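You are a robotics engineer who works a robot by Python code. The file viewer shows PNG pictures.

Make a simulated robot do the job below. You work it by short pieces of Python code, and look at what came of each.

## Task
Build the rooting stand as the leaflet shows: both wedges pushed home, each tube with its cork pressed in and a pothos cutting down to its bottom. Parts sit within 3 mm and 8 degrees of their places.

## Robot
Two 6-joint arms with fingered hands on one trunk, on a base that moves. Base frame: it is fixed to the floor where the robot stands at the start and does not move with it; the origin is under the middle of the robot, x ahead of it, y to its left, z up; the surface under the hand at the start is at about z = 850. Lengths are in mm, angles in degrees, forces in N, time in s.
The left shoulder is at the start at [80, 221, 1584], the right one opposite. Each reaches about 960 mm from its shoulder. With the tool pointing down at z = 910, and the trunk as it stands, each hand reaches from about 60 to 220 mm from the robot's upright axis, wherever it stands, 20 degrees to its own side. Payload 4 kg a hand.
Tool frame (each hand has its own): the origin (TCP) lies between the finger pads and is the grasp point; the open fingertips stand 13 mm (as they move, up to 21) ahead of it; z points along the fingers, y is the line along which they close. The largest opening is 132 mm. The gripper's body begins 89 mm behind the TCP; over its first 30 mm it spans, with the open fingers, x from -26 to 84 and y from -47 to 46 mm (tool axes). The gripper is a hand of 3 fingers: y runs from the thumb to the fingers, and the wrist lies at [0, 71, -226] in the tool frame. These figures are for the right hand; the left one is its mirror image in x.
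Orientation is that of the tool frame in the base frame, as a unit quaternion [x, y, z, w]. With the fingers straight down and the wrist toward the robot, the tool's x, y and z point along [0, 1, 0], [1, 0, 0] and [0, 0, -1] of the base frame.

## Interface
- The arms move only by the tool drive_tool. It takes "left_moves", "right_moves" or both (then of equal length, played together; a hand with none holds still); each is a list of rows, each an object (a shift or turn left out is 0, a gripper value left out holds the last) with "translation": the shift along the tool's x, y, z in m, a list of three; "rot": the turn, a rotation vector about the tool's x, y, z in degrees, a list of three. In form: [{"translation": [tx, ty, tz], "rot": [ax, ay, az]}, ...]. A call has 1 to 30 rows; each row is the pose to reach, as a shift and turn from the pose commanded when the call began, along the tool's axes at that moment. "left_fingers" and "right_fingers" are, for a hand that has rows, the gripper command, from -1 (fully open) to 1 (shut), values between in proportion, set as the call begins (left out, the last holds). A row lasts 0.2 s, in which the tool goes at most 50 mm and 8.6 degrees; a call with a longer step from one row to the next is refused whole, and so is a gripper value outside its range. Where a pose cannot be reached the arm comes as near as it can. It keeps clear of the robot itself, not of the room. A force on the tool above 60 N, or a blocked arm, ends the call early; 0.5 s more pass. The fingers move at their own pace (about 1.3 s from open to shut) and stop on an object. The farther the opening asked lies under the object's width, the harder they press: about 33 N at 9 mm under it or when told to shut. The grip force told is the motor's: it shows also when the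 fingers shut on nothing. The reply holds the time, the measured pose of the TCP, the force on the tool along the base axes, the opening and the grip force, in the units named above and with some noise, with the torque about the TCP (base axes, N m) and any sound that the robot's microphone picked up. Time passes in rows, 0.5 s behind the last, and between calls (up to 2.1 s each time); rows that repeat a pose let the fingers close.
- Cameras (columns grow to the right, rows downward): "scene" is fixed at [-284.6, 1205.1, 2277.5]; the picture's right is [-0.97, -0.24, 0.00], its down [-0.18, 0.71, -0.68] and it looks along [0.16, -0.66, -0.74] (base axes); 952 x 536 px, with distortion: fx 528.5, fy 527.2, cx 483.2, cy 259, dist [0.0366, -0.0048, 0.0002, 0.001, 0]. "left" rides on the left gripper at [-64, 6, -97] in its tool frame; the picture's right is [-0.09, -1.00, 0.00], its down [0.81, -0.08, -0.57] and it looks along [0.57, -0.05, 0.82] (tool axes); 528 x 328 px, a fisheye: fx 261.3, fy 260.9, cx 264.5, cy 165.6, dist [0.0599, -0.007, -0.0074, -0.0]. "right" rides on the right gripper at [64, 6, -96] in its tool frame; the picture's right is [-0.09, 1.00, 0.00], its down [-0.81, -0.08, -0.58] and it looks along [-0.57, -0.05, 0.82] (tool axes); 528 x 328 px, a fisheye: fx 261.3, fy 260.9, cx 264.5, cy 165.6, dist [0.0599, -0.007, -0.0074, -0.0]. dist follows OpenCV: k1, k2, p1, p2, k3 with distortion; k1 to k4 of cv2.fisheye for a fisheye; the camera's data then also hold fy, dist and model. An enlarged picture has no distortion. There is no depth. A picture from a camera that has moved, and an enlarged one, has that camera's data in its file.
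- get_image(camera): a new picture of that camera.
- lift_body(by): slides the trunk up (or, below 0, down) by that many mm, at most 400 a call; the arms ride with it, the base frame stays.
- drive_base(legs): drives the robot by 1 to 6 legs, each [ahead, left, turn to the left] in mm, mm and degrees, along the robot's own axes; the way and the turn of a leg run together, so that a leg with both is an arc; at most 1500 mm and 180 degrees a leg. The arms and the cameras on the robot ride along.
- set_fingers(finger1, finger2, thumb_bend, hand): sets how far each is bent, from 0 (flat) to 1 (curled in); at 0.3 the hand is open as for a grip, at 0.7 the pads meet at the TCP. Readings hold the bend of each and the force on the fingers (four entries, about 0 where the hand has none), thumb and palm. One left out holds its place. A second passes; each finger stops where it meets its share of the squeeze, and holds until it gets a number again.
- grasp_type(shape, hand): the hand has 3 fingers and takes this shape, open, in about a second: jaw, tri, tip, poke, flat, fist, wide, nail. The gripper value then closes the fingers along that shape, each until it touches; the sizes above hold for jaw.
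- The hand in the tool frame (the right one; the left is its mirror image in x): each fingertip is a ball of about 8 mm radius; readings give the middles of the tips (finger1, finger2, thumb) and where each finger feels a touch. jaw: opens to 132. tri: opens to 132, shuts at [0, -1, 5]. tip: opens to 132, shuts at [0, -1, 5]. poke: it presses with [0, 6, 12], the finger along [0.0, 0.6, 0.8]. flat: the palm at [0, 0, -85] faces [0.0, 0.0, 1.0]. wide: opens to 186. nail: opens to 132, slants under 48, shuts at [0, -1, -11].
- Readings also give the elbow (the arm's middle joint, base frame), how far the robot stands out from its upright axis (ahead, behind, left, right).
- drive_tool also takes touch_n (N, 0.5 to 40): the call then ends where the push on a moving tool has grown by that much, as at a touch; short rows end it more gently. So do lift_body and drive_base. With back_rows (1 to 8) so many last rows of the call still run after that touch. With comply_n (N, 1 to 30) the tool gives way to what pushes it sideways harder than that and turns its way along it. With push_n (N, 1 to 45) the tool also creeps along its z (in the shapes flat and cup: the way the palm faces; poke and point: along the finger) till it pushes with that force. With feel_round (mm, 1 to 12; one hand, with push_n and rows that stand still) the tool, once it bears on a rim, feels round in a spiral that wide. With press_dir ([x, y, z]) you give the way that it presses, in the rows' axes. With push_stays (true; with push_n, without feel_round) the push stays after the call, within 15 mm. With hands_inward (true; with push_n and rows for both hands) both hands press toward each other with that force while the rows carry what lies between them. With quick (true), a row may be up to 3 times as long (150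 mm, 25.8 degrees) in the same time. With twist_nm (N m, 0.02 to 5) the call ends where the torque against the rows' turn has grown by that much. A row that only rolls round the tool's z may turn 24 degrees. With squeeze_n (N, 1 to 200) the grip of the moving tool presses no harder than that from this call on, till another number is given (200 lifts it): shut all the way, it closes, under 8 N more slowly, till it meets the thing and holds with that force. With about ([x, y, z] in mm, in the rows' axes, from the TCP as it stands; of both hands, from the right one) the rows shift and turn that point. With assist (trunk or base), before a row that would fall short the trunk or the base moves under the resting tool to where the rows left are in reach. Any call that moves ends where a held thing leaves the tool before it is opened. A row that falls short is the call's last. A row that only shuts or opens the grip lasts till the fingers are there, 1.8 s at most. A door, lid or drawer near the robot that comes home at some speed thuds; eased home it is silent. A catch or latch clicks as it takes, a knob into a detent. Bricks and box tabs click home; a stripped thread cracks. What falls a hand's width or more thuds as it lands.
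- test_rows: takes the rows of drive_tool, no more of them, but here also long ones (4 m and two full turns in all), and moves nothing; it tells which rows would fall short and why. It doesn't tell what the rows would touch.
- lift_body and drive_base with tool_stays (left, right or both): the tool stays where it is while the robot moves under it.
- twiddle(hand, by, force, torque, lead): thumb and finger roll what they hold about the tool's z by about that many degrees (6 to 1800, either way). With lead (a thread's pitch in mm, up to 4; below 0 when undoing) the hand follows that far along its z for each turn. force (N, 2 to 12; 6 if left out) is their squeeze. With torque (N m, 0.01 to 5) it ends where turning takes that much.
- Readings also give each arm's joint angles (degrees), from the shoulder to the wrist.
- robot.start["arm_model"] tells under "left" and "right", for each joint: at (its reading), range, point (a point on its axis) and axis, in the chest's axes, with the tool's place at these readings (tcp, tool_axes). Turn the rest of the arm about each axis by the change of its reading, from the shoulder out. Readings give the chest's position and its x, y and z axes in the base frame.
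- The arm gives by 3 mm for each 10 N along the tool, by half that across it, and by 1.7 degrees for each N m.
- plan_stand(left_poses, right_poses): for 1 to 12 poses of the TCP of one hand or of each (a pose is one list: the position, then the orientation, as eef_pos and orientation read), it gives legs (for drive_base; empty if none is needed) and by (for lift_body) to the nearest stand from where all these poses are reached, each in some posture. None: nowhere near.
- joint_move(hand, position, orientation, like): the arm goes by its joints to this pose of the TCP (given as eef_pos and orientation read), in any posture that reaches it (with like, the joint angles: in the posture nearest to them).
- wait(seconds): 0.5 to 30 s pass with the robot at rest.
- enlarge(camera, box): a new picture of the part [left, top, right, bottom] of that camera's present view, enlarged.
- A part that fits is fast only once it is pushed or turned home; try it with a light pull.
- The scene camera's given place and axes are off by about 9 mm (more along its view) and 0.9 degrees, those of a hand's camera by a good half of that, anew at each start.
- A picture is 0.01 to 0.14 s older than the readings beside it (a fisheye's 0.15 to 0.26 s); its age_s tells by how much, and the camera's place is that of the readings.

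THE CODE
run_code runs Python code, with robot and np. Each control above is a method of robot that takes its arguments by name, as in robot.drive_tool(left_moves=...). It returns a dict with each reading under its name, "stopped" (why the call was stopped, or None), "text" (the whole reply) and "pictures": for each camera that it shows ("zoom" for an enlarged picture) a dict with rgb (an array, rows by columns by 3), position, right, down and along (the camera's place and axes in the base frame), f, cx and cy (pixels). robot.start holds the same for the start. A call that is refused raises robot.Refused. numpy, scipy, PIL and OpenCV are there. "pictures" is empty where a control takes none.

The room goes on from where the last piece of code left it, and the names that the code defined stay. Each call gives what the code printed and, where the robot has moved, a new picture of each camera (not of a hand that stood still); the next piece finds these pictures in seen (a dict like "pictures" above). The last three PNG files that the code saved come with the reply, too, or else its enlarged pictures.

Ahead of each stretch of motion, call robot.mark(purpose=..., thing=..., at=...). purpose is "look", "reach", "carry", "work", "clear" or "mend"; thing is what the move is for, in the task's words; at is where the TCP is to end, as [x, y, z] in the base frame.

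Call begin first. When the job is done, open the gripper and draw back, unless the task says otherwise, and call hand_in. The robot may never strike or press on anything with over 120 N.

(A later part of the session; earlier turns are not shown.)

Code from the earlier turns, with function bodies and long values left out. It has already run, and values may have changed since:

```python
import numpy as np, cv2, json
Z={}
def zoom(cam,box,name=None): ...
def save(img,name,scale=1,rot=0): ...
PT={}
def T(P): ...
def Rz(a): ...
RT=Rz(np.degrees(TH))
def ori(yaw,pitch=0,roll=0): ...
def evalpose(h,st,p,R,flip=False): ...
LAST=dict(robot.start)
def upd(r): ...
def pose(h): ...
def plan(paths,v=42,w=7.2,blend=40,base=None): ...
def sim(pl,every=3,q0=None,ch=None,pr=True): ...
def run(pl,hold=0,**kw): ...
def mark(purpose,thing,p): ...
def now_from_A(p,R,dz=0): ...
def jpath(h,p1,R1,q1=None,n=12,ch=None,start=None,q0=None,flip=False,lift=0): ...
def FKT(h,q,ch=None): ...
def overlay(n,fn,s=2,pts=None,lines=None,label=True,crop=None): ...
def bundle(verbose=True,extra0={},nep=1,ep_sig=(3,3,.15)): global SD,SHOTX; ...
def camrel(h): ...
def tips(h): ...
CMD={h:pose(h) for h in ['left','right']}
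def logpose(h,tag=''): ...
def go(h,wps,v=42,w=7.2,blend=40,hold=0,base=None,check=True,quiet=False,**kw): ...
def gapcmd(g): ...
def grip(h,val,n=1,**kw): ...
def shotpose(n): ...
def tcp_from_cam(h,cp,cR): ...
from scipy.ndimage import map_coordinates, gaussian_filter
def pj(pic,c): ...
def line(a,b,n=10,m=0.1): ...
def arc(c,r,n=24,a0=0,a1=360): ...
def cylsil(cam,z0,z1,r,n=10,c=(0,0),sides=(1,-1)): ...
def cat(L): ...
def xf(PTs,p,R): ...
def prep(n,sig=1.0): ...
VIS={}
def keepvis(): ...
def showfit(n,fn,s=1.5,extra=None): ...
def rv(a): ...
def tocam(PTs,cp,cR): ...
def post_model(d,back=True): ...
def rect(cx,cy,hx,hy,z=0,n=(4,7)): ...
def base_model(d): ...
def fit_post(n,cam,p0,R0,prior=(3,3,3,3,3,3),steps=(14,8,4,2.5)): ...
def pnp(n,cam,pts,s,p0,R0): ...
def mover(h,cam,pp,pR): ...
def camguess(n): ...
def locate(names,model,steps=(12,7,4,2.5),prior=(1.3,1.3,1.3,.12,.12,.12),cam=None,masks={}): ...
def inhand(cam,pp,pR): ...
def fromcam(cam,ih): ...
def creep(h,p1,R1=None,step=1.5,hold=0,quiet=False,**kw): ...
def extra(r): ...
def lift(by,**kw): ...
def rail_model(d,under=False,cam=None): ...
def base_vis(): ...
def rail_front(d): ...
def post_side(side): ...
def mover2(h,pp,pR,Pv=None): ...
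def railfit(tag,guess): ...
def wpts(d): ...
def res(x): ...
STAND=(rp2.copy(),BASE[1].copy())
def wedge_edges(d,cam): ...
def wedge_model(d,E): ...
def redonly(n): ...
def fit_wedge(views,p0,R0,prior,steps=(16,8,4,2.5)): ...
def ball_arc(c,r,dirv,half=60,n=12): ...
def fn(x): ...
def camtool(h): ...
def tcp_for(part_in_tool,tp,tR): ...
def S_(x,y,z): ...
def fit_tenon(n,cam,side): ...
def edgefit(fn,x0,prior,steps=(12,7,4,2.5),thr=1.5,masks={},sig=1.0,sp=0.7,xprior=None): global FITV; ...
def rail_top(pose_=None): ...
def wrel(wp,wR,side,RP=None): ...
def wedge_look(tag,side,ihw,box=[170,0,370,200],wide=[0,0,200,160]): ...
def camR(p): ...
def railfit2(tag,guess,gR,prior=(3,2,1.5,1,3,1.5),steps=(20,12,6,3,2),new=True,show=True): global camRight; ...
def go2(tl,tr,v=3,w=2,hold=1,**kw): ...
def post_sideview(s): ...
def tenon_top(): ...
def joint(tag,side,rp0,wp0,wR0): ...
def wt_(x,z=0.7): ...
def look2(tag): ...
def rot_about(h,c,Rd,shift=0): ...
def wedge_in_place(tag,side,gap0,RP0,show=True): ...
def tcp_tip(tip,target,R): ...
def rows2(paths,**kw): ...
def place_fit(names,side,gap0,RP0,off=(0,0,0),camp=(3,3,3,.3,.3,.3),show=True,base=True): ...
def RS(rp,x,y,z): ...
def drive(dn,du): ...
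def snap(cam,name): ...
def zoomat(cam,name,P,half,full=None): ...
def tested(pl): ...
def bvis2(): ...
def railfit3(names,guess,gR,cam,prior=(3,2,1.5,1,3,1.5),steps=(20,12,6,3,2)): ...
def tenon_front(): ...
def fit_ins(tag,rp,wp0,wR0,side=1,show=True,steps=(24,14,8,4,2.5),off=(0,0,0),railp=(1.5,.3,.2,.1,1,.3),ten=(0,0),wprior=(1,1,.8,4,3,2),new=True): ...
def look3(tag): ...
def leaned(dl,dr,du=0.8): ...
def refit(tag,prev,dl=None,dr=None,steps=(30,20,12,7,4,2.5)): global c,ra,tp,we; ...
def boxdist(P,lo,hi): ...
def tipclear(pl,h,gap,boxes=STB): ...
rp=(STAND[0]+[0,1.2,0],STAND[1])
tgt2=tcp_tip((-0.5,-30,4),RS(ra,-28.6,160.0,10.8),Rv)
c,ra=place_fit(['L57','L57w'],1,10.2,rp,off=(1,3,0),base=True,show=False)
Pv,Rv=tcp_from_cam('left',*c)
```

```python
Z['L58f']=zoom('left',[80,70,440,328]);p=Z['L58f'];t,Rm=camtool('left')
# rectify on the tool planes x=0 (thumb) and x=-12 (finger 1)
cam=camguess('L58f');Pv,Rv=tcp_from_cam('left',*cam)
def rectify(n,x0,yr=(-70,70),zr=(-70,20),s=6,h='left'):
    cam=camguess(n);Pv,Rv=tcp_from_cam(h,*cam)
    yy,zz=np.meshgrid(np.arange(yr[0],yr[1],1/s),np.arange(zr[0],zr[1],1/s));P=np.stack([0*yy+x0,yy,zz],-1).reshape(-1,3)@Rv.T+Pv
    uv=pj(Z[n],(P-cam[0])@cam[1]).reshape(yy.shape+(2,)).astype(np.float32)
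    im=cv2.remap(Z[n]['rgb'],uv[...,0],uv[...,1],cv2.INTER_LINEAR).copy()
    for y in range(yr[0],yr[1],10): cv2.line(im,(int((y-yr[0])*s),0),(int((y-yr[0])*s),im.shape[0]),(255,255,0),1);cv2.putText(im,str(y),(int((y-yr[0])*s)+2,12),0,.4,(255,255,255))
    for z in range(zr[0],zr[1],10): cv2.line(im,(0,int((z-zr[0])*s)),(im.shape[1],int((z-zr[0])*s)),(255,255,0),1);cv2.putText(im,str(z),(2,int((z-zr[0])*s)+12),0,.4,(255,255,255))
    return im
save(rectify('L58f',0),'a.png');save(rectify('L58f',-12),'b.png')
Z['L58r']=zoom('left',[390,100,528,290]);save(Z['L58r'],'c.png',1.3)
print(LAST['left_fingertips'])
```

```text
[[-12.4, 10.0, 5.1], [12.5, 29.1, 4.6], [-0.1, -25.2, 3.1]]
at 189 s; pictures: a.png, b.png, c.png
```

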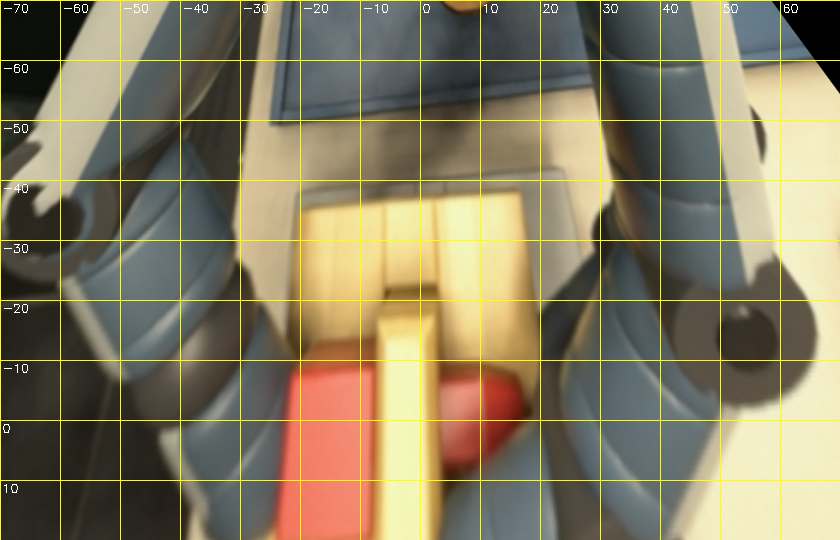

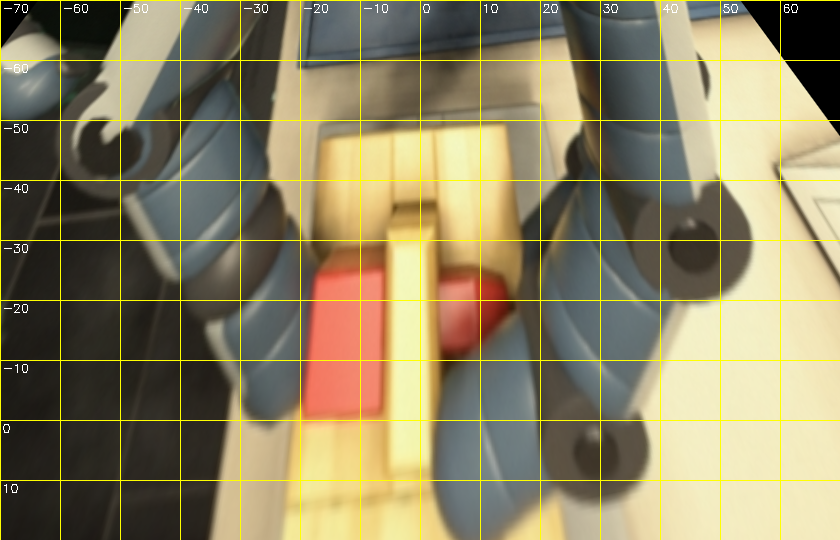

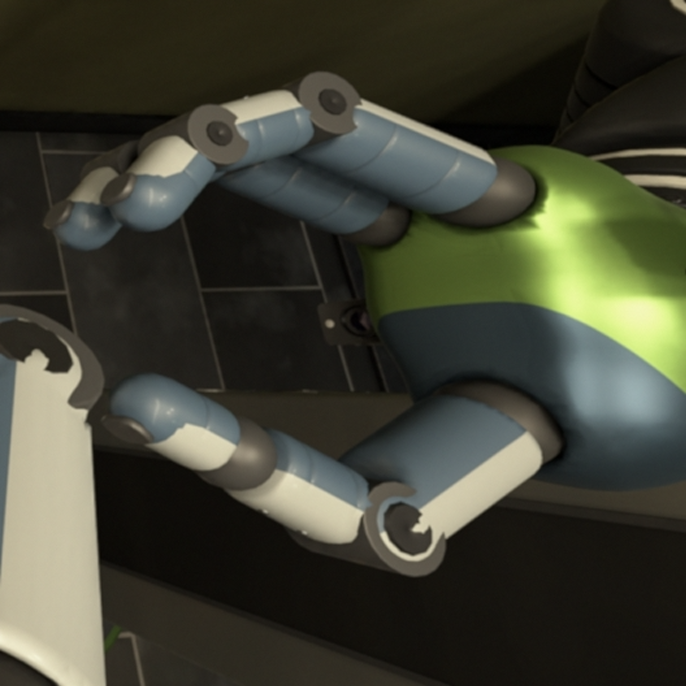

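```python
TUB=[T(PT['tube%d'%i]) for i in range(1,6)];CRK=[T(PT['cork'+k]) for k in 'ABCDE'];CUT=[T(PT['cut%d_b'%i]) for i in range(1,6)]
print(np.round(TUB,1),np.round(CRK,1),np.round(CUT,1))
for st in [(138,225),(138,200)]:
    print('=====',st)
    for tz in [1450]:
        for k,yaw in [(-2,115),(-1,112),(0,110),(2,92)]: print('hole',k,evalpose('left',st+(0,tz),S_(0,56.15*k,19),ori(yaw))[:46],'| up',evalpose('left',st+(0,tz),S_(0,56.15*k,135),ori(yaw))[:46])
        for i,yaw in [(0,115),(2,120),(4,130)]: print('tube',i,evalpose('left',st+(0,tz),TUB[i]*[1,1,0]+[0,0,970],ori(yaw))[:46],'| up',evalpose('left',st+(0,tz),TUB[i]*[1,1,0]+[0,0,1010],ori(yaw))[:46])
        for i in range(5): print('cork',i,evalpose('left',st+(0,tz),CRK[i]*[1,1,0]+[0,0,877],ori(110))[:46])
    for tz in [1340,1390]:
      for pit in [88]:
        for i in (0,4): print(tz,'cut',i,evalpose('left',st+(0,tz),CUT[i]*[1,1,0]+[0,0,982],ori(92,pit)),'| up',evalpose('left',st+(0,tz),CUT[i]*[1,1,0]+[0,0,1035],ori(92,pit))[:12])
        for k in (-2,2): print(tz,'ins',k,evalpose('left',st+(0,tz),S_(0,56.15*k,50),ori(90.6,pit)),'| up',evalpose('left',st+(0,tz),S_(0,56.15*k,165),ori(90.6,pit))[:46])
```

```text
[[774.7 465.  971. ]
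 [772.1 535.3 971. ]
 [769.4 605.6 971. ]
 [767.1 675.6 971. ]
 [764.5 745.8 971. ]] [[724.5 368.7 877. ]
 [642.  329.6 877.1]
 [726.2 451.2 877. ]
 [664.3 451.7 877.1]
 [602.1 238.1 877.1]] [[874.4 469.1 896. ]
 [872.1 539.3 896.2]
 [869.1 609.4 896.2]
 [867.1 679.7 896.3]
 [864.1 749.5 896.2]]
===== (138, 225)
hole -2 m   1 D 662 q[-57  39  59   6 -59 170] el[ 359 | up m   0 D 626 q[-57  43  72   6 -75 172] el[ 368
hole -1 m   7 D 620 q[-53  31  74  11 -66 164] el[ 347 | up m   4 D 582 q[-53  36  85  10 -82 167] el[ 363
hole 0 m  12 D 581 q[-49  24  85  14 -71 159] el[ 333 | up m   8 D 540 q[-49  30  95  13 -87 163] el[ 356
hole 2 m  29 D 522 q[-38  14  99  30 -86 135] el[ 313 | up m  13 D 477 q[ -38   21  109   30 -101  144] e
tube 0 m  21 D 589 q[  9  25  83  38 -94 113] el[ 404 | up m  16 D 573 q[  9  27  87  39 -98 117] el[ 412
tube 2 m  17 D 615 q[ 23  30  75  40 -97 105] el[ 414 | up m  13 D 599 q[  23   31   80   41 -102  109] e
tube 4 m  21 D 663 q[ 35  39  58  40 -93  99] el[ 431 | up m  17 D 649 q[ 35  40  64  40 -98 103] el[ 433
cork 0 m  32 D 593 q[ -1  15  81  37 -82 111] el[ 348
cork 1 m  33 D 530 q[ -7   3  97  35 -81 118] el[ 269
cork 2 m  27 D 599 q[  9  16  80  39 -88 103] el[ 354
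cork 3 m  24 D 550 q[ 10   7  93  39 -91 104] el[ 294
cork 4 m  41 D 518 q[-22   0 100  30 -74 130] el[ 251
1340 cut 0 m  56 D 559 q[ 11   8  91  81 -50  14] el[302 463 975] wr[639 532 990] | up m  48 D 527 
1340 cut 4 m  35 D 656 q[ 41  29  61  88 -79   1] el[ 372  586 1030] wr[628 812 990] | up m  35 D 629 
1340 ins -2 m   3 D 621 q[-75  23  73 -79 -36 169] el[ 261  271 1010] wr[ 351  -60 1008] | up m  29 D 567 q[-75  26  88 -58 -43 142] el[ 265
1340 ins 2 m  23 D 456 q[-64 -10 114 -60 -29 149] el[201 471 965] wr[ 349  164 1008] | up m  18 D 380 q[-64  -5 129 -38 -42 122] el[216 
1390 cut 0 m  65 D 591 q[ 11   8  82  88 -50   3] el[ 303  464 1025] wr[639 532 990] | up m  55 D 557 
1390 cut 4 m  35 D 684 q[ 41  31  49  90 -79  -9] el[ 381  594 1088] wr[628 812 990] | up m  35 D 654 
1390 ins -2 m  -4 D 649 q[ -75   24   64  -91  -35 -176] el[ 262  267 1062] wr[ 351  -60 1008] | up m  19 D 588 q[-75  24  83 -66 -39 153] el[ 262
1390 ins 2 m   6 D 493 q[-64 -11 106 -75 -26 166] el[ 199  474 1015] wr[ 349  164 1008] | up m  24 D 411 q[-64  -8 123 -46 -36 132] el[ 207
===== (138, 200)
hole -2 m   2 D 642 q[-55  35  66   7 -62 169] el[ 353 | up m   0 D 606 q[-55  40  78   6 -78 171] el[ 365
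hole -1 m   8 D 602 q[-52  27  79  11 -68 163] el[ 341 | up m   5 D 563 q[-52  33  90  11 -84 166] el[ 360
hole 0 m  14 D 564 q[-48  21  89  15 -73 158] el[ 327 | up m   9 D 522 q[-47  27  99  14 -89 162] el[ 352
hole 2 m  27 D 510 q[-35  12 102  31 -87 133] el[ 305 | up m  12 D 462 q[ -35   20  112   32 -103  143] e
tube 0 m  20 D 593 q[ 12  26  81  39 -95 111] el[ 406 | up m  15 D 577 q[  12   27   86   39 -100  115] e
tube 2 m  17 D 624 q[ 26  31  72  40 -98 102] el[ 418 | up m  12 D 609 q[  26   33   77   41 -102  106] e
tube 4 m  22 D 677 q[ 37  43  52  40 -92  95] el[ 437 | up m  17 D 663 q[ 37  43  58  40 -97 100] el[ 438
cork 0 m  31 D 593 q[  2  15  81  38 -84 108] el[ 348
cork 1 m  31 D 529 q[ -4   2  98  36 -84 115] el[ 267
cork 2 m  25 D 602 q[ 11  17  79  39 -89 101] el[ 357
cork 3 m  22 D 554 q[ 13   7  92  40 -93 101] el[ 297
cork 4 m  39 D 512 q[-18  -1 102  32 -76 127] el[ 244
1340 cut 0 m  57 D 563 q[ 15   9  89  82 -53  13] el[306 445 976] wr[639 532 990] | up m  49 D 532 
1340 cut 4 m  33 D 670 q[ 43  32  55  89 -81  -1] el[ 381  579 1043] wr[628 812 990] | up m  33 D 644 
1340 ins -2 m   6 D 600 q[-74  19  79 -76 -36 165] el[256 270 998] wr[ 351  -60 1008] | up m  32 D 545 q[-74  22  94 -56 -43 139] el[ 262
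1340 ins 2 m  24 D 441 q[-62 -14 117 -58 -27 147] el[189 466 967] wr[ 349  164 1008] | up m  15 D 362 q[-62  -8 132 -35 -41 120] el[206 
1390 cut 0 m  62 D 595 q[ 15   9  81  88 -53   3] el[ 308  445 1027] wr[639 532 990] | up m  57 D 561 
1390 cut 4 m  33 D 698 q[ 43  35  41  90 -81 -12] el[ 393  590 1107] wr[628 812 990] | up m  33 D 669 
1390 ins -2 m  -7 D 629 q[-74  19  70 -88 -35 180] el[ 257  268 1049] wr[ 351  -60 1008] | up m  22 D 567 q[-74  20  88 -63 -39 149] el[ 258
1390 ins 2 m   6 D 480 q[-62 -14 109 -75 -23 165] el[ 188  468 1017] wr[ 349  164 1008] | up m  21 D 394 q[-62 -11 126 -43 -34 130] el[ 196
at 189 s; pictures: none, as the robot has not moved
```

```python
DB=np.array([25,-94,-92.])
preT=TUB[0]*[1,1,0]+[0,0,1002]
p0,R0=CMD['left']
WL=[(p0-R0[:,2]*22+[0,0,12],ori(3,48,0),15),(np.array([640,300,1050.]),ori(50,28,18),100),(preT-DB,ori(112))]
pl=plan({'left':WL},base=CMD);q=sim(pl,3);ok=tested(pl);print(ok,tipclear(pl,'left',60,[((-25,-186.7,-11.7),(25,186.7,0)),((-20,147,0),(20,174,19))]))
if ok:
    mark('clear','left wedge',WL[0][0])
    r=grip('left',gapcmd(60),n=1)
    mark('reach','tube 1',preT)
    r=go('left',WL,fingers=gapcmd(56))
    Z['R59']=zoom('right',[245,10,335,100]);save(Z['R59'],'c.png',1.1)
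```

```text
l 0 [585 151 972] q [ -24   26   53   56 -107    7] m8 e0.0 dq5 el [ 367  453 1222] wr [ 666  321 1116]
l 3 [ 599  195 1003] q [ -22   13   81   54 -102   30] m13 e0.0 dq6 el [ 300  487 1187] wr [ 619  359 1172]
l 6 [ 617  240 1023] q [-22   7  96  46 -95  49] m19 e0.0 dq6 el [ 264  502 1176] wr [ 582  375 1214]
l 9 [ 638  294 1044] q [-21   5 104  36 -92  68] m23 e0.0 dq6 el [ 254  507 1174] wr [ 568  387 1249]
l 12 [ 669  368 1061] q [-14   8 105  33 -94  84] m20 e0.0 dq4 el [ 277  511 1178] wr [ 597  432 1277]
l 15 [ 704  450 1076] q [ -3  15  99  37 -98  97] m17 e0.0 dq4 el [ 323  526 1193] wr [ 651  510 1298]
l 18 [ 739  533 1090] q [  7  25  87  39 -99 109] m16 e0.0 dq4 el [ 378  556 1220] wr [ 706  596 1315]
l 20 [ 750  559 1094] q [ 10  28  83  39 -99 113] m16 e0.0 dq1 el [ 395  568 1232] wr [ 723  624 1320]
left rows 21 min margin 8.5 max step 13.2
True [  7  10  16  26  38  51  64  78  94 111 130 153 179 207 236 267 298 331 364 387 396]
left t189.9 p [584.55 144.59 964.5 ] y [ 1.   -0.06 -0.06] z [-0.09 -0.77 -0.64] F [0.14 0.33 0.3 ] gap 59.9 gf 0.1 q [ -24.6   27.9   47.    55.8 -106.4    3.7]
   tips [[-11.9, 37.6, 6.5], [11.2, 37.9, 4.8], [0.0, -39.2, 4.5]] ff [0.0, 0.0, 0.0, 0.0, 0.0, 0.0] []
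left t194.7 p [ 746.23  559.54 1093.1 ] y [-0.38  0.93 -0.01] z [ 0.01 -0.01 -1.  ] F [-0.73  0.57 -0.5 ] gap 55.5 gf 0.2 q [ 10.   26.8  85.2  40.1 -99.  113.1]
   read-cmd [-3.43  0.55 -0.9 ] [-0.48 -0.38  0.18] camrel [-63.39   6.44 -95.68]
at 195 s; pictures: scene, left, c.png
```

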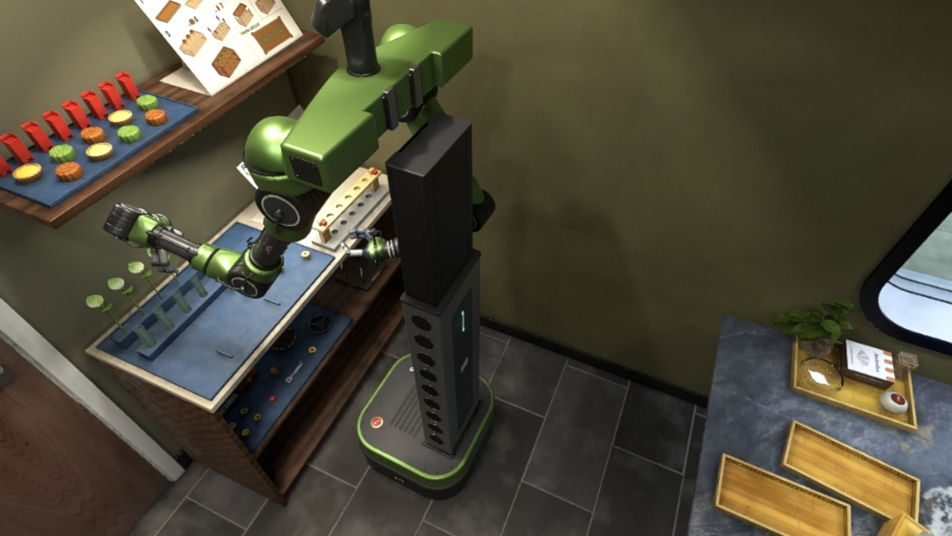

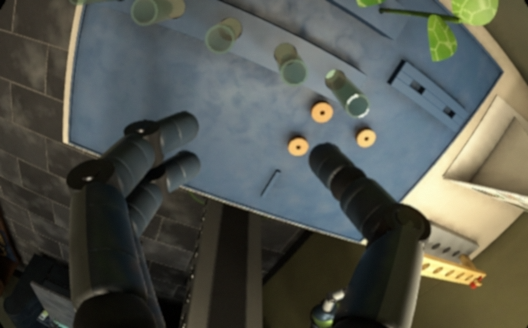

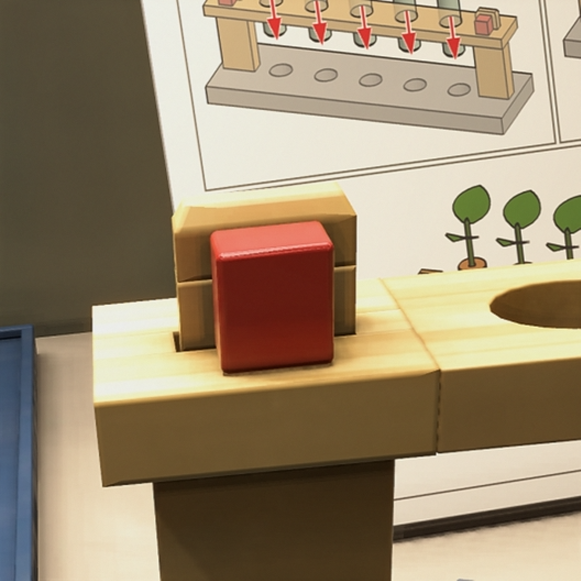

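```python
def drive(dn,du):
    a=LAST['robot x, y, heading'];r=upd(robot.drive_base(legs=[[dn,du,0]]));extra(r);b=LAST['robot x, y, heading']
    A=RT.T@np.array([a[0],a[1],0]);Bb=RT.T@np.array([b[0],b[1],0]);dR=rv([0,0,b[2]-a[2]])
    for h in CMD: CMD[h]=(Bb+dR@(CMD[h][0]-A),dR@CMD[h][1])
    print(A,Bb,b[2]);return r
r=drive(25,-94)
if not r['stopped']:
    lift(-92,tool_stays='right')
    print([(pose(h)[0]-CMD[h][0]).round(1) for h in CMD])
    Z['L60']=zoom('left',[190,20,340,170]);Z['L60w']=zoom('left',[100,0,428,328]);save(Z['L60'],'a.png',1.4)
```

```text
[111.32 310.53   0.  ] [135.98 217.57   0.  ] -11.3
left t198.8 p [ 770.88  469.13 1001.4 ] y [-0.38  0.93 -0.01] z [ 0.01 -0.01 -1.  ] F [0.14 0.84 0.  ] gap 55.5 gf 0.0 q [ 10.1  26.8  85.   40.  -98.9 113. ]
right t198.8 p [483.08  68.03 947.1 ] y [-0. -1.  0.] z [ 1.   -0.   -0.06] F [-0.02  1.12 -0.2 ] gap 35.1 gf 0.0 q [  2.1 -45.2 105.8 115.9 -47.8 -36. ]
[ 137.23  218.43 1453.7 ] [-704.0, 136.0]
[array([-3.9,  4.2, -3.5]), array([ 0.7,  1.6, -0.9])]
at 199 s; pictures: scene, right, left, a.png
```

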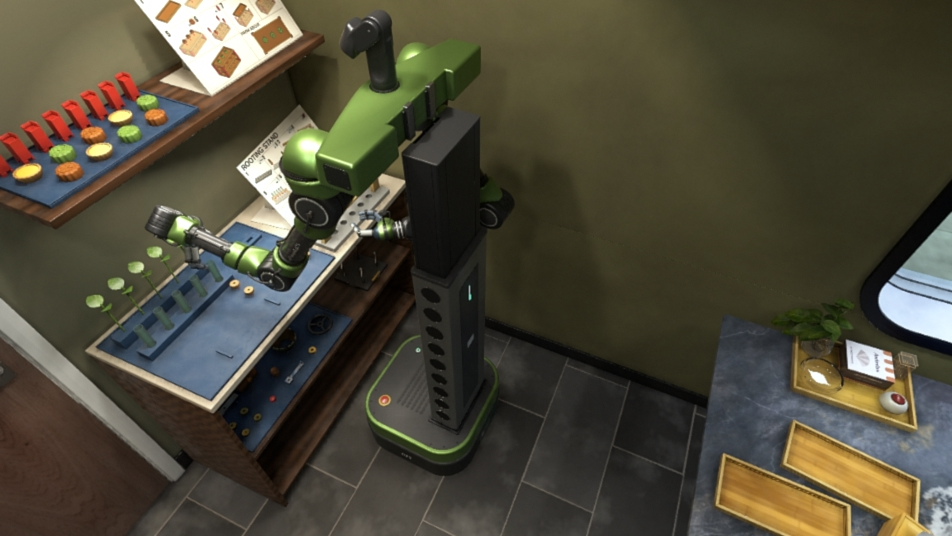

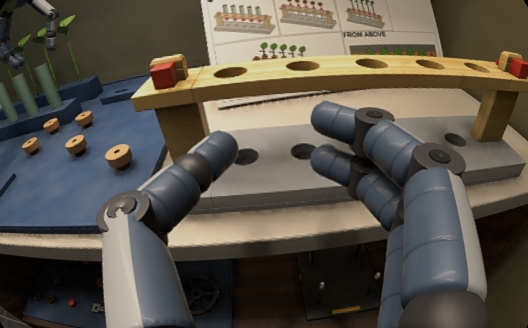

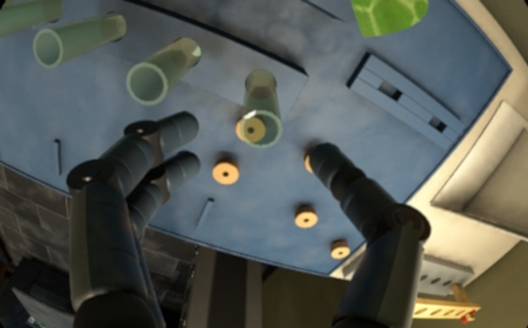

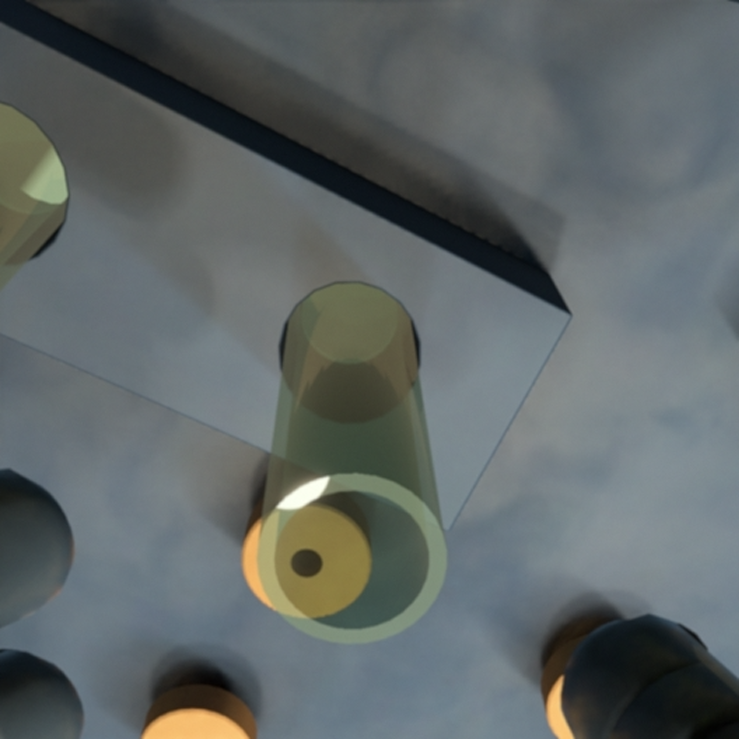

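```python
Z['L60b']=zoom('left',[20,0,220,150]);Z['L60']=zoom('left',[210,55,315,160])
cam=camguess('L60');Pv,Rv=tcp_from_cam('left',*cam);print(Pv,pose('left')[0])
def tube_model(camp,ro,ri,z0=-80,z1=-3):
    return cat([arc((0,0,0),ro,40),arc((0,0,0),ri,32),cylsil(camp,z0,z1,ro,14)])
rowd=(TUB[4]-TUB[0]);rowd/=np.linalg.norm(rowd)
def fn(x):
    ms=[]
    for i in range(3):
        top=TUB[0]+x[:3]+rv([x[5],0,x[6]])@rowd*70.2*i
        ms.append(xf(tube_model(cam[0]-top,12+x[3],10+x[4]),top,np.eye(3)))
    return {'L60':tocam(ms[0],*cam),'L60b':tocam(cat(ms[1:]),*cam)}
x,sd,info=edgefit(fn,np.zeros(7),[4,4,4,.5,.6,.3,.5],steps=(30,18,10,6,3,2));keepvis();print(x,sd,info);showfit('L60','a.png',1.4);showfit('L60b','b.png',1.6)
```

```text
[767.53 468.46 999.11] [ 770.88  469.13 1001.4 ]
[-2.67  0.31  1.34 -0.84  1.12 -0.75  0.33] [0.07 0.04 0.17 0.02 0.03 0.08 0.04] n=199/300 in=143 med=0.52
at 199 s; pictures: a.png, b.png
```

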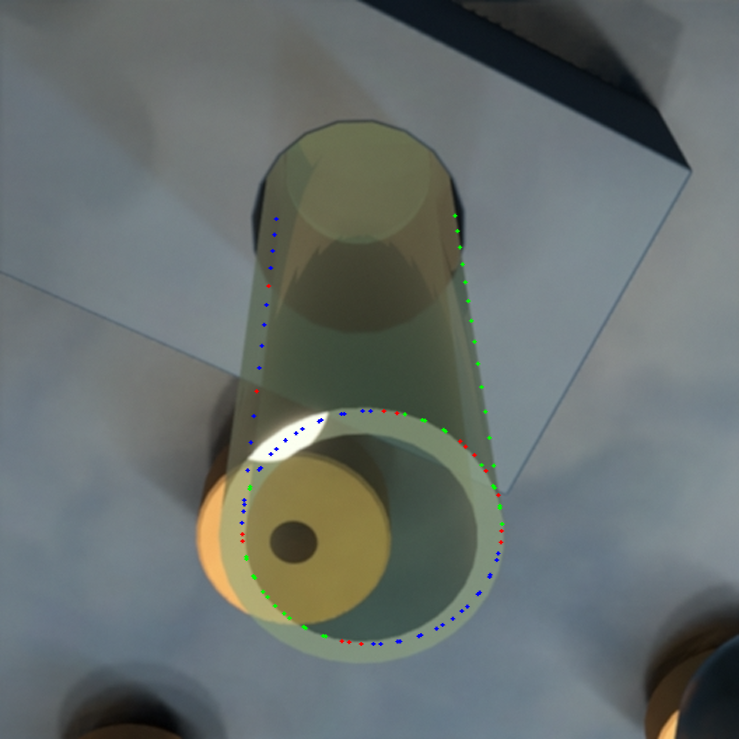

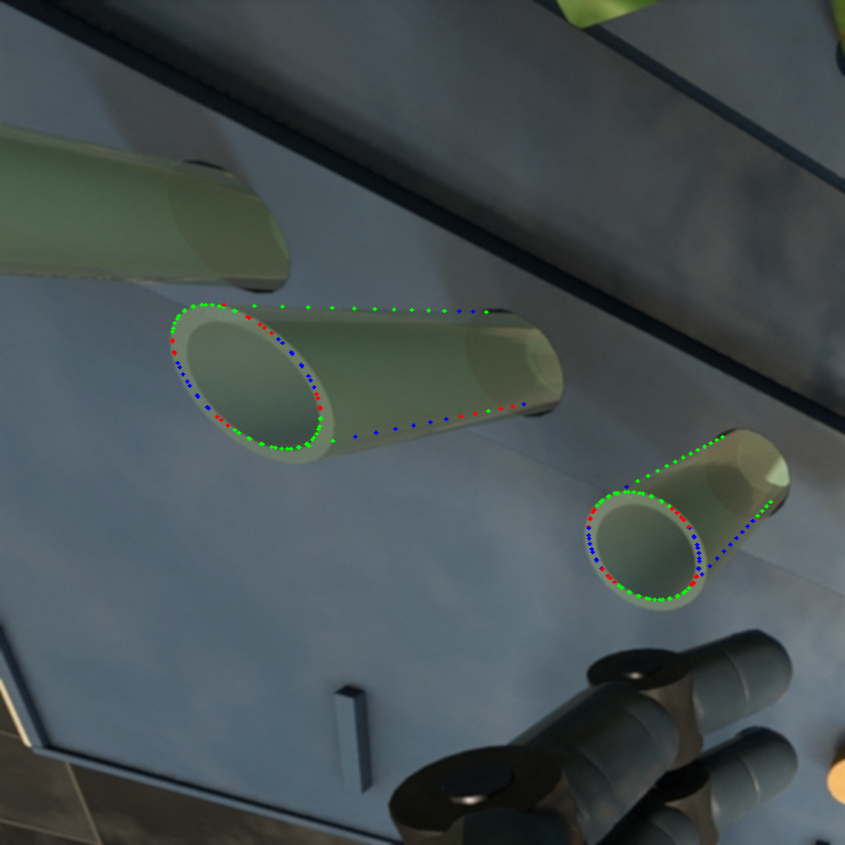

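```python
import itertools
def score(D,sig=1.2,cap=10):
    s=0;N=0
    for n,(P,Tn) in D.items():
        pic=prep(n,sig);uv=pj(pic,P);t=pj(pic,P+0.05*Tn)-uv;t/=np.linalg.norm(t,axis=1)[:,None];nr=np.stack([-t[:,1],t[:,0]],1)
        a=uv+nr*1.5;b=uv-nr*1.5
        g=np.sqrt(sum((map_coordinates(pic['_g'][...,c],[a[:,1],a[:,0]],order=1,mode='nearest')-map_coordinates(pic['_g'][...,c],[b[:,1],b[:,0]],order=1,mode='nearest'))**2 for c in range(3)))
        s+=np.minimum(g,cap).sum();N+=len(g)
    return s/N
def coarse(fn,x0,grids,**kw):
    best=(-1,None);ks=list(grids)
    for v in itertools.product(*[grids[k] for k in ks]):
        x=np.array(x0,float);x[ks]+=v;s=score(fn(x),**kw)
        if s>best[0]: best=(s,x)
    return best[1],best[0]
def fn(x):
    ms=[]
    for i in range(3):
        top=TUB[0]+x[:3]+rv([x[5],0,x[6]])@rowd*70.2*i
        ms.append(xf(tube_model(cam[0]-top,12+x[3],(12+x[3])*0.822+x[4]),top,np.eye(3)))
    return {'L60':tocam(ms[0],*cam),'L60b':tocam(cat(ms[1:]),*cam)}
g=np.arange(-5,5.1,.5);x0,s=coarse(fn,np.zeros(7),{0:g,1:g,2:[-2,0,2]});print(x0,s)
x,sd,info=edgefit(fn,x0,[4,4,4,.5,.1,.3,.5],steps=(8,6,3,2));keepvis();print(x,sd,info);showfit('L60','a.png',1.4);showfit('L60b','b.png',1.6)
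```

```text
[-4.5  0.   0.   0.   0.   0.   0. ] 8.076905209149698
[-4.96  0.13 -1.06  0.48 -0.12 -0.14 -0.01] [0.04 0.02 0.09 0.01 0.02 0.05 0.03] n=294/300 in=289 med=0.12
at 199 s; pictures: a.png, b.png
```

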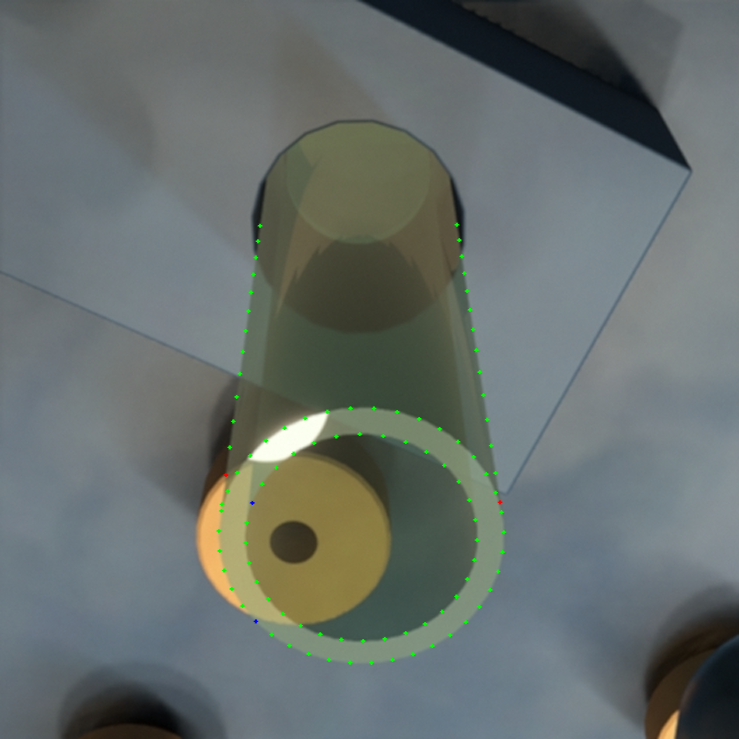

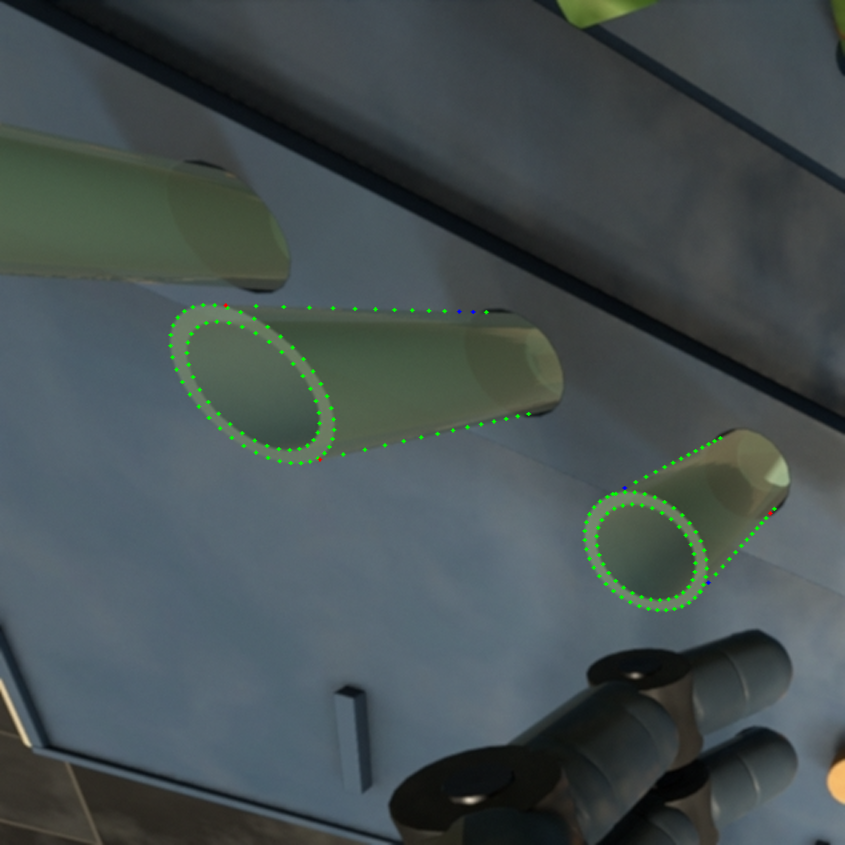

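```python
RO,RI=12.48,10.14
top=TUB[0]+x[:3];GT=np.array([0,1.9,-2.0])
def fit_tube(n,cam,top0,R0=np.eye(3),prior=(2,2,1.5,.3,.3),search=3,z0=-80,z1=-3,steps=(8,5,3,2),show=True,rim=True):
    names=[n] if isinstance(n,str) else n
    def fn(x):
        R=rv([x[3],x[4],0])@R0;tp_=top0+x[:3];m=xf(tube_model(R.T@(cam[0]-tp_),RO,RI,z0,z1),tp_,R);return {k:tocam(m,*cam) for k in names}
    x0=np.zeros(5)
    if search:
        g=np.arange(-search,search+.1,.5);x0,s=coarse(fn,x0,{0:g,1:g})
    x,sd,info=edgefit(fn,x0,prior,steps=steps);keepvis()
    R=rv([x[3],x[4],0])@R0;print('tube top',top0+x[:3],'axis',R[:,2].round(4),sd.round(2),info)
    if show: showfit(names[0],'a.png',1.2)
    VIS.clear();return top0+x[:3],R
d=(top-Rv@GT)-Pv;print(d)
mark('reach','tube 1',pose('left')[0]+d)
r=go('left',[(CMD['left'][0]+d*[1,1,.45],CMD['left'][1],8),(CMD['left'][0]+d,CMD['left'][1])],v=12,hold=2,fingers=gapcmd(38))
Z['L61']=zoom('left',[205,75,320,190]);cam=camguess('L61');Pv,Rv=tcp_from_cam('left',*cam)
top,tR=fit_tube('L61',cam,Pv+Rv@GT);print('in tool',Rv.T@(top-Pv),Rv.T@tR[:,2],LAST['left_fingertips'])
```

```text
[  2.88  -5.11 -31.14]
left t200.3 p [773.95 460.97 970.  ] y [-0.38  0.93 -0.01] z [ 0.   -0.01 -1.  ] F [ 0.69 -0.37 -0.1 ] gap 38.2 gf 0.1 q [  9.4  26.   80.9  39.5 -94.8 110.4]
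   read-cmd [-3.67  1.17 -3.76] [-0.41 -0.24  0.41] camrel [-62.38   6.26 -96.38]
tube top [769.82 464.04 969.96] axis [ 0. -0.  1.] [0.05 0.03 0.08 0.05 0.09] n=100/100 in=94 med=0.08
in tool [-0.25  1.96 -2.51] [-0.   -0.01 -1.  ] [[-12.3, 27.4, 4.9], [11.9, 27.0, 5.8], [-0.1, -28.9, 3.9]]
at 200 s; pictures: scene, left, a.png
```

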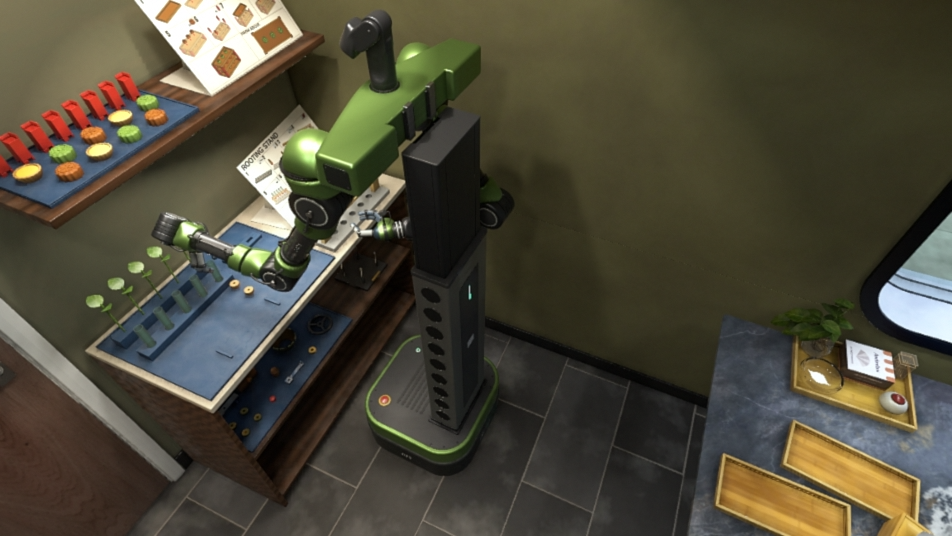

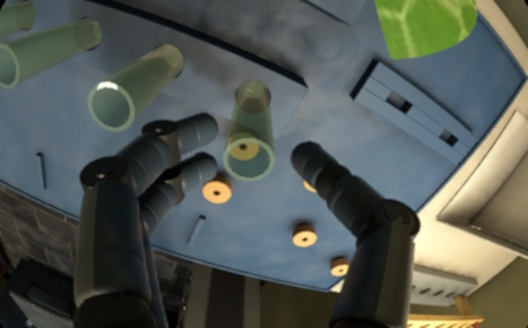

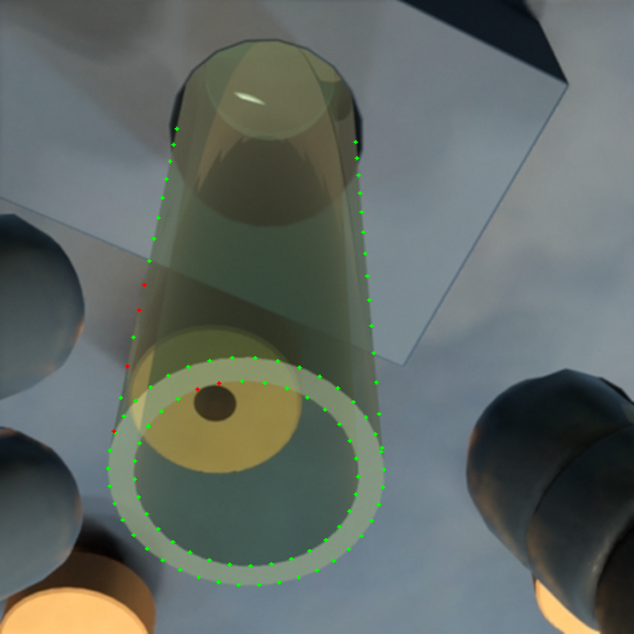

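```python
r=grip('left',1,n=4,squeeze_n=12)
Z['L62']=zoom('left',[205,75,320,190]);cam=camguess('L62');Pv,Rv=tcp_from_cam('left',*cam)
top,tR=fit_tube('L62',cam,Pv+Rv@GT,prior=(2,2,1.5,1.5,1.5));print('in tool',Rv.T@(top-Pv),Rv.T@tR[:,2])
```

```text
left t202.7 p [773.84 461.05 969.7 ] y [-0.38  0.93 -0.01] z [ 0.   -0.01 -1.  ] F [ 0.31  0.47 -0.4 ] gap 17.3 gf 11.9 q [  9.4  26.   80.9  39.4 -94.8 110.4]
   tips [[-12.1, 17.3, 5.0], [11.6, 16.0, 5.6], [-0.1, -16.2, 3.0]] ff [5.8, 5.2, 0.1, 0.0, 10.3, 0.0] [('left_touch', [[-7.3, 13.2, 4.7], [6.6, 12.3, 4.9], [-0.7, -8.9, 2.9]])]
tube top [770.28 464.9  971.29] axis [0.   0.01 1.  ] [0.05 0.03 0.08 0.05 0.09] n=94/100 in=92 med=0.09
in tool [-1.01  2.46 -4.15] [-0.01  0.   -1.  ]
at 203 s; pictures: scene, left, a.png
```

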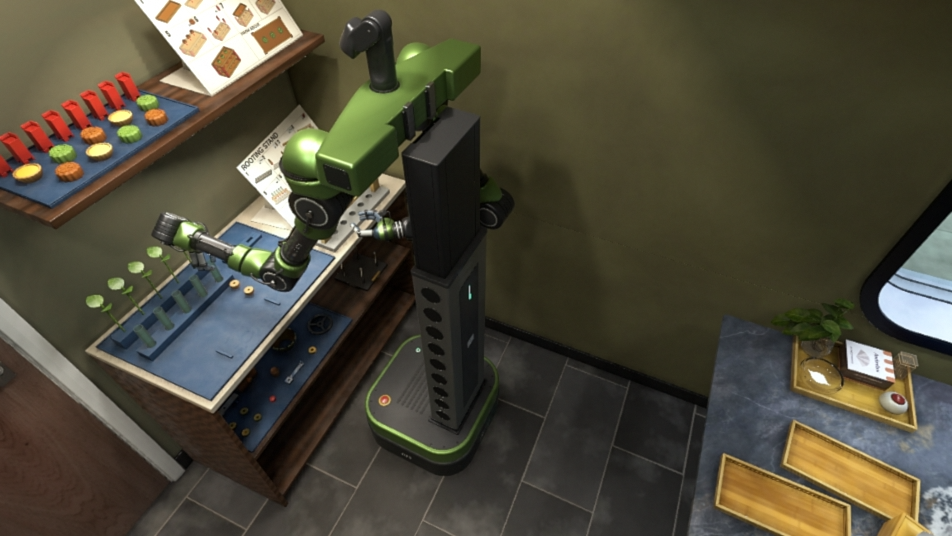

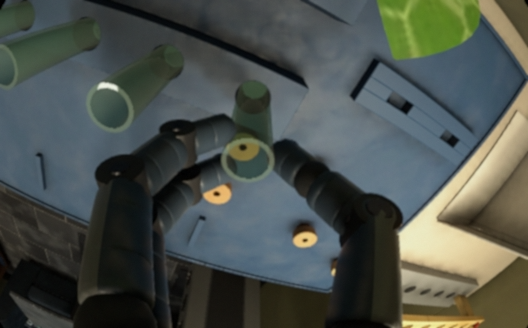

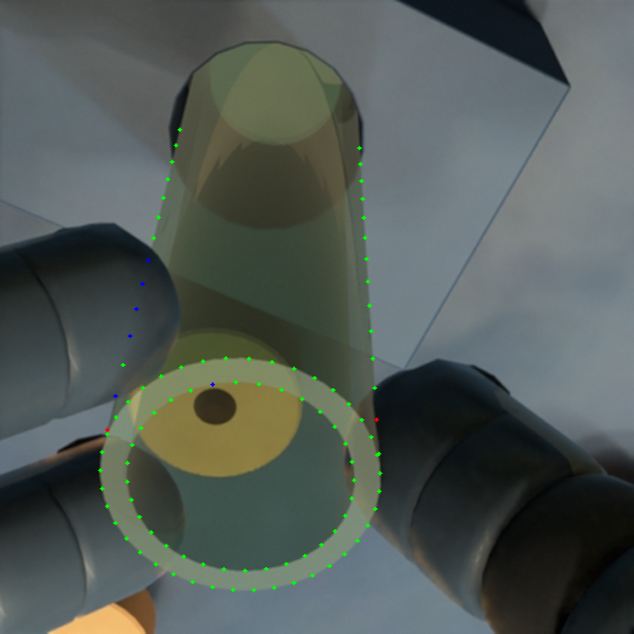

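```python
iht=(Rv.T@(top-Pv),Rv.T@tR)
def hole(k,z=0,rp=None): return RS(rp or STAND,0,56.15*k,z)
def upright(R_hand,axis_in_tool):
    a=R_hand@axis_in_tool;w=np.cross(a,[0,0,1.]);return rv(np.degrees(w))@R_hand
Rh=upright(ori(108),iht[1][:,2]);ph=hole(-2,12+113)+[0,1,0]-Rh@iht[0]
CMD['left']=((Pv+pose('left')[0])/2+[0,0,0.5],CMD['left'][1])
p0,R0=CMD['left']
WL=[(p0+[0,0,60],R0,22),(np.array([690,330,1075.]),ori(110),80),(np.array([645,20,1090.]),Rh,80),(ph+[4,8,10],Rh,12),(ph,Rh)]
pl=plan({'left':WL},base=CMD);q=sim(pl,3);print(np.round(pl['left'][2][:4]-p0,1))
if tested(pl):
    mark('carry','tube 1',ph)
    r=go('left',WL,hold=3)
    Z['L63']=zoom('left',[205,60,335,190]);Z['L63w']=zoom('left',[60,0,468,230]);Z['R63']=zoom('right',[430,0,528,98])
    save(Z['L63'],'a.png',1.3);save(Z['L63w'],'b.png',1.5);save(Z['R63'],'c.png',1.2)
```

```text
l 0 [772 462 984] q [  9  27  81  39 -96 111] m18 e0.0 dq1 el [ 414  472 1138] wr [ 746  527 1210]
l 3 [ 734  400 1050] q [   3   24   98   39 -104  124] m11 e0.0 dq6 el [ 398  449 1127] wr [ 708  466 1276]
l 6 [ 687  292 1075] q [ -10   21  108   35 -103  136] m11 e0.0 dq4 el [ 376  410 1117] wr [ 662  359 1301]
l 9 [ 667  174 1083] q [-25  23 105  28 -97 145] m17 e0.0 dq4 el [ 378  362 1125] wr [ 643  240 1308]
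l 12 [ 649   54 1088] q [-38  30  95  21 -90 152] m19 e0.0 dq4 el [ 386  305 1148] wr [ 625  120 1314]
l 15 [ 613  -61 1085] q [-49  37  81  14 -81 159] m12 e0.0 dq4 el [ 381  245 1179] wr [ 589    5 1311]
l 18 [ 585 -130 1071] q [-55  43  69  11 -74 164] m8 e0.0 dq1 el [ 372  208 1204] wr [ 561  -64 1297]
left rows 19 min margin 8.4 max step 6.8
[[  0.    0.   15.6]
 [ -0.9  -1.4  49.2]
 [-17.9 -28.8  70.1]
 [-38.4 -61.5  81.5]]
left t208.0 p [ 588.58 -131.87 1077.8 ] y [-0.32  0.95 -0.01] z [ 0.01 -0.01 -1.  ] F [ 0.04  0.31 -1.2 ] gap 17.8 gf 12.7 q [-55.4  42.3  71.1  10.5 -74.1 164.2]
   read-cmd [ 3.18 -1.43  6.38] [-0.73 -0.11  0.39] camrel [-63.06   5.45 -95.6 ]
at 208 s; pictures: scene, left, a.png, b.png, c.png
```

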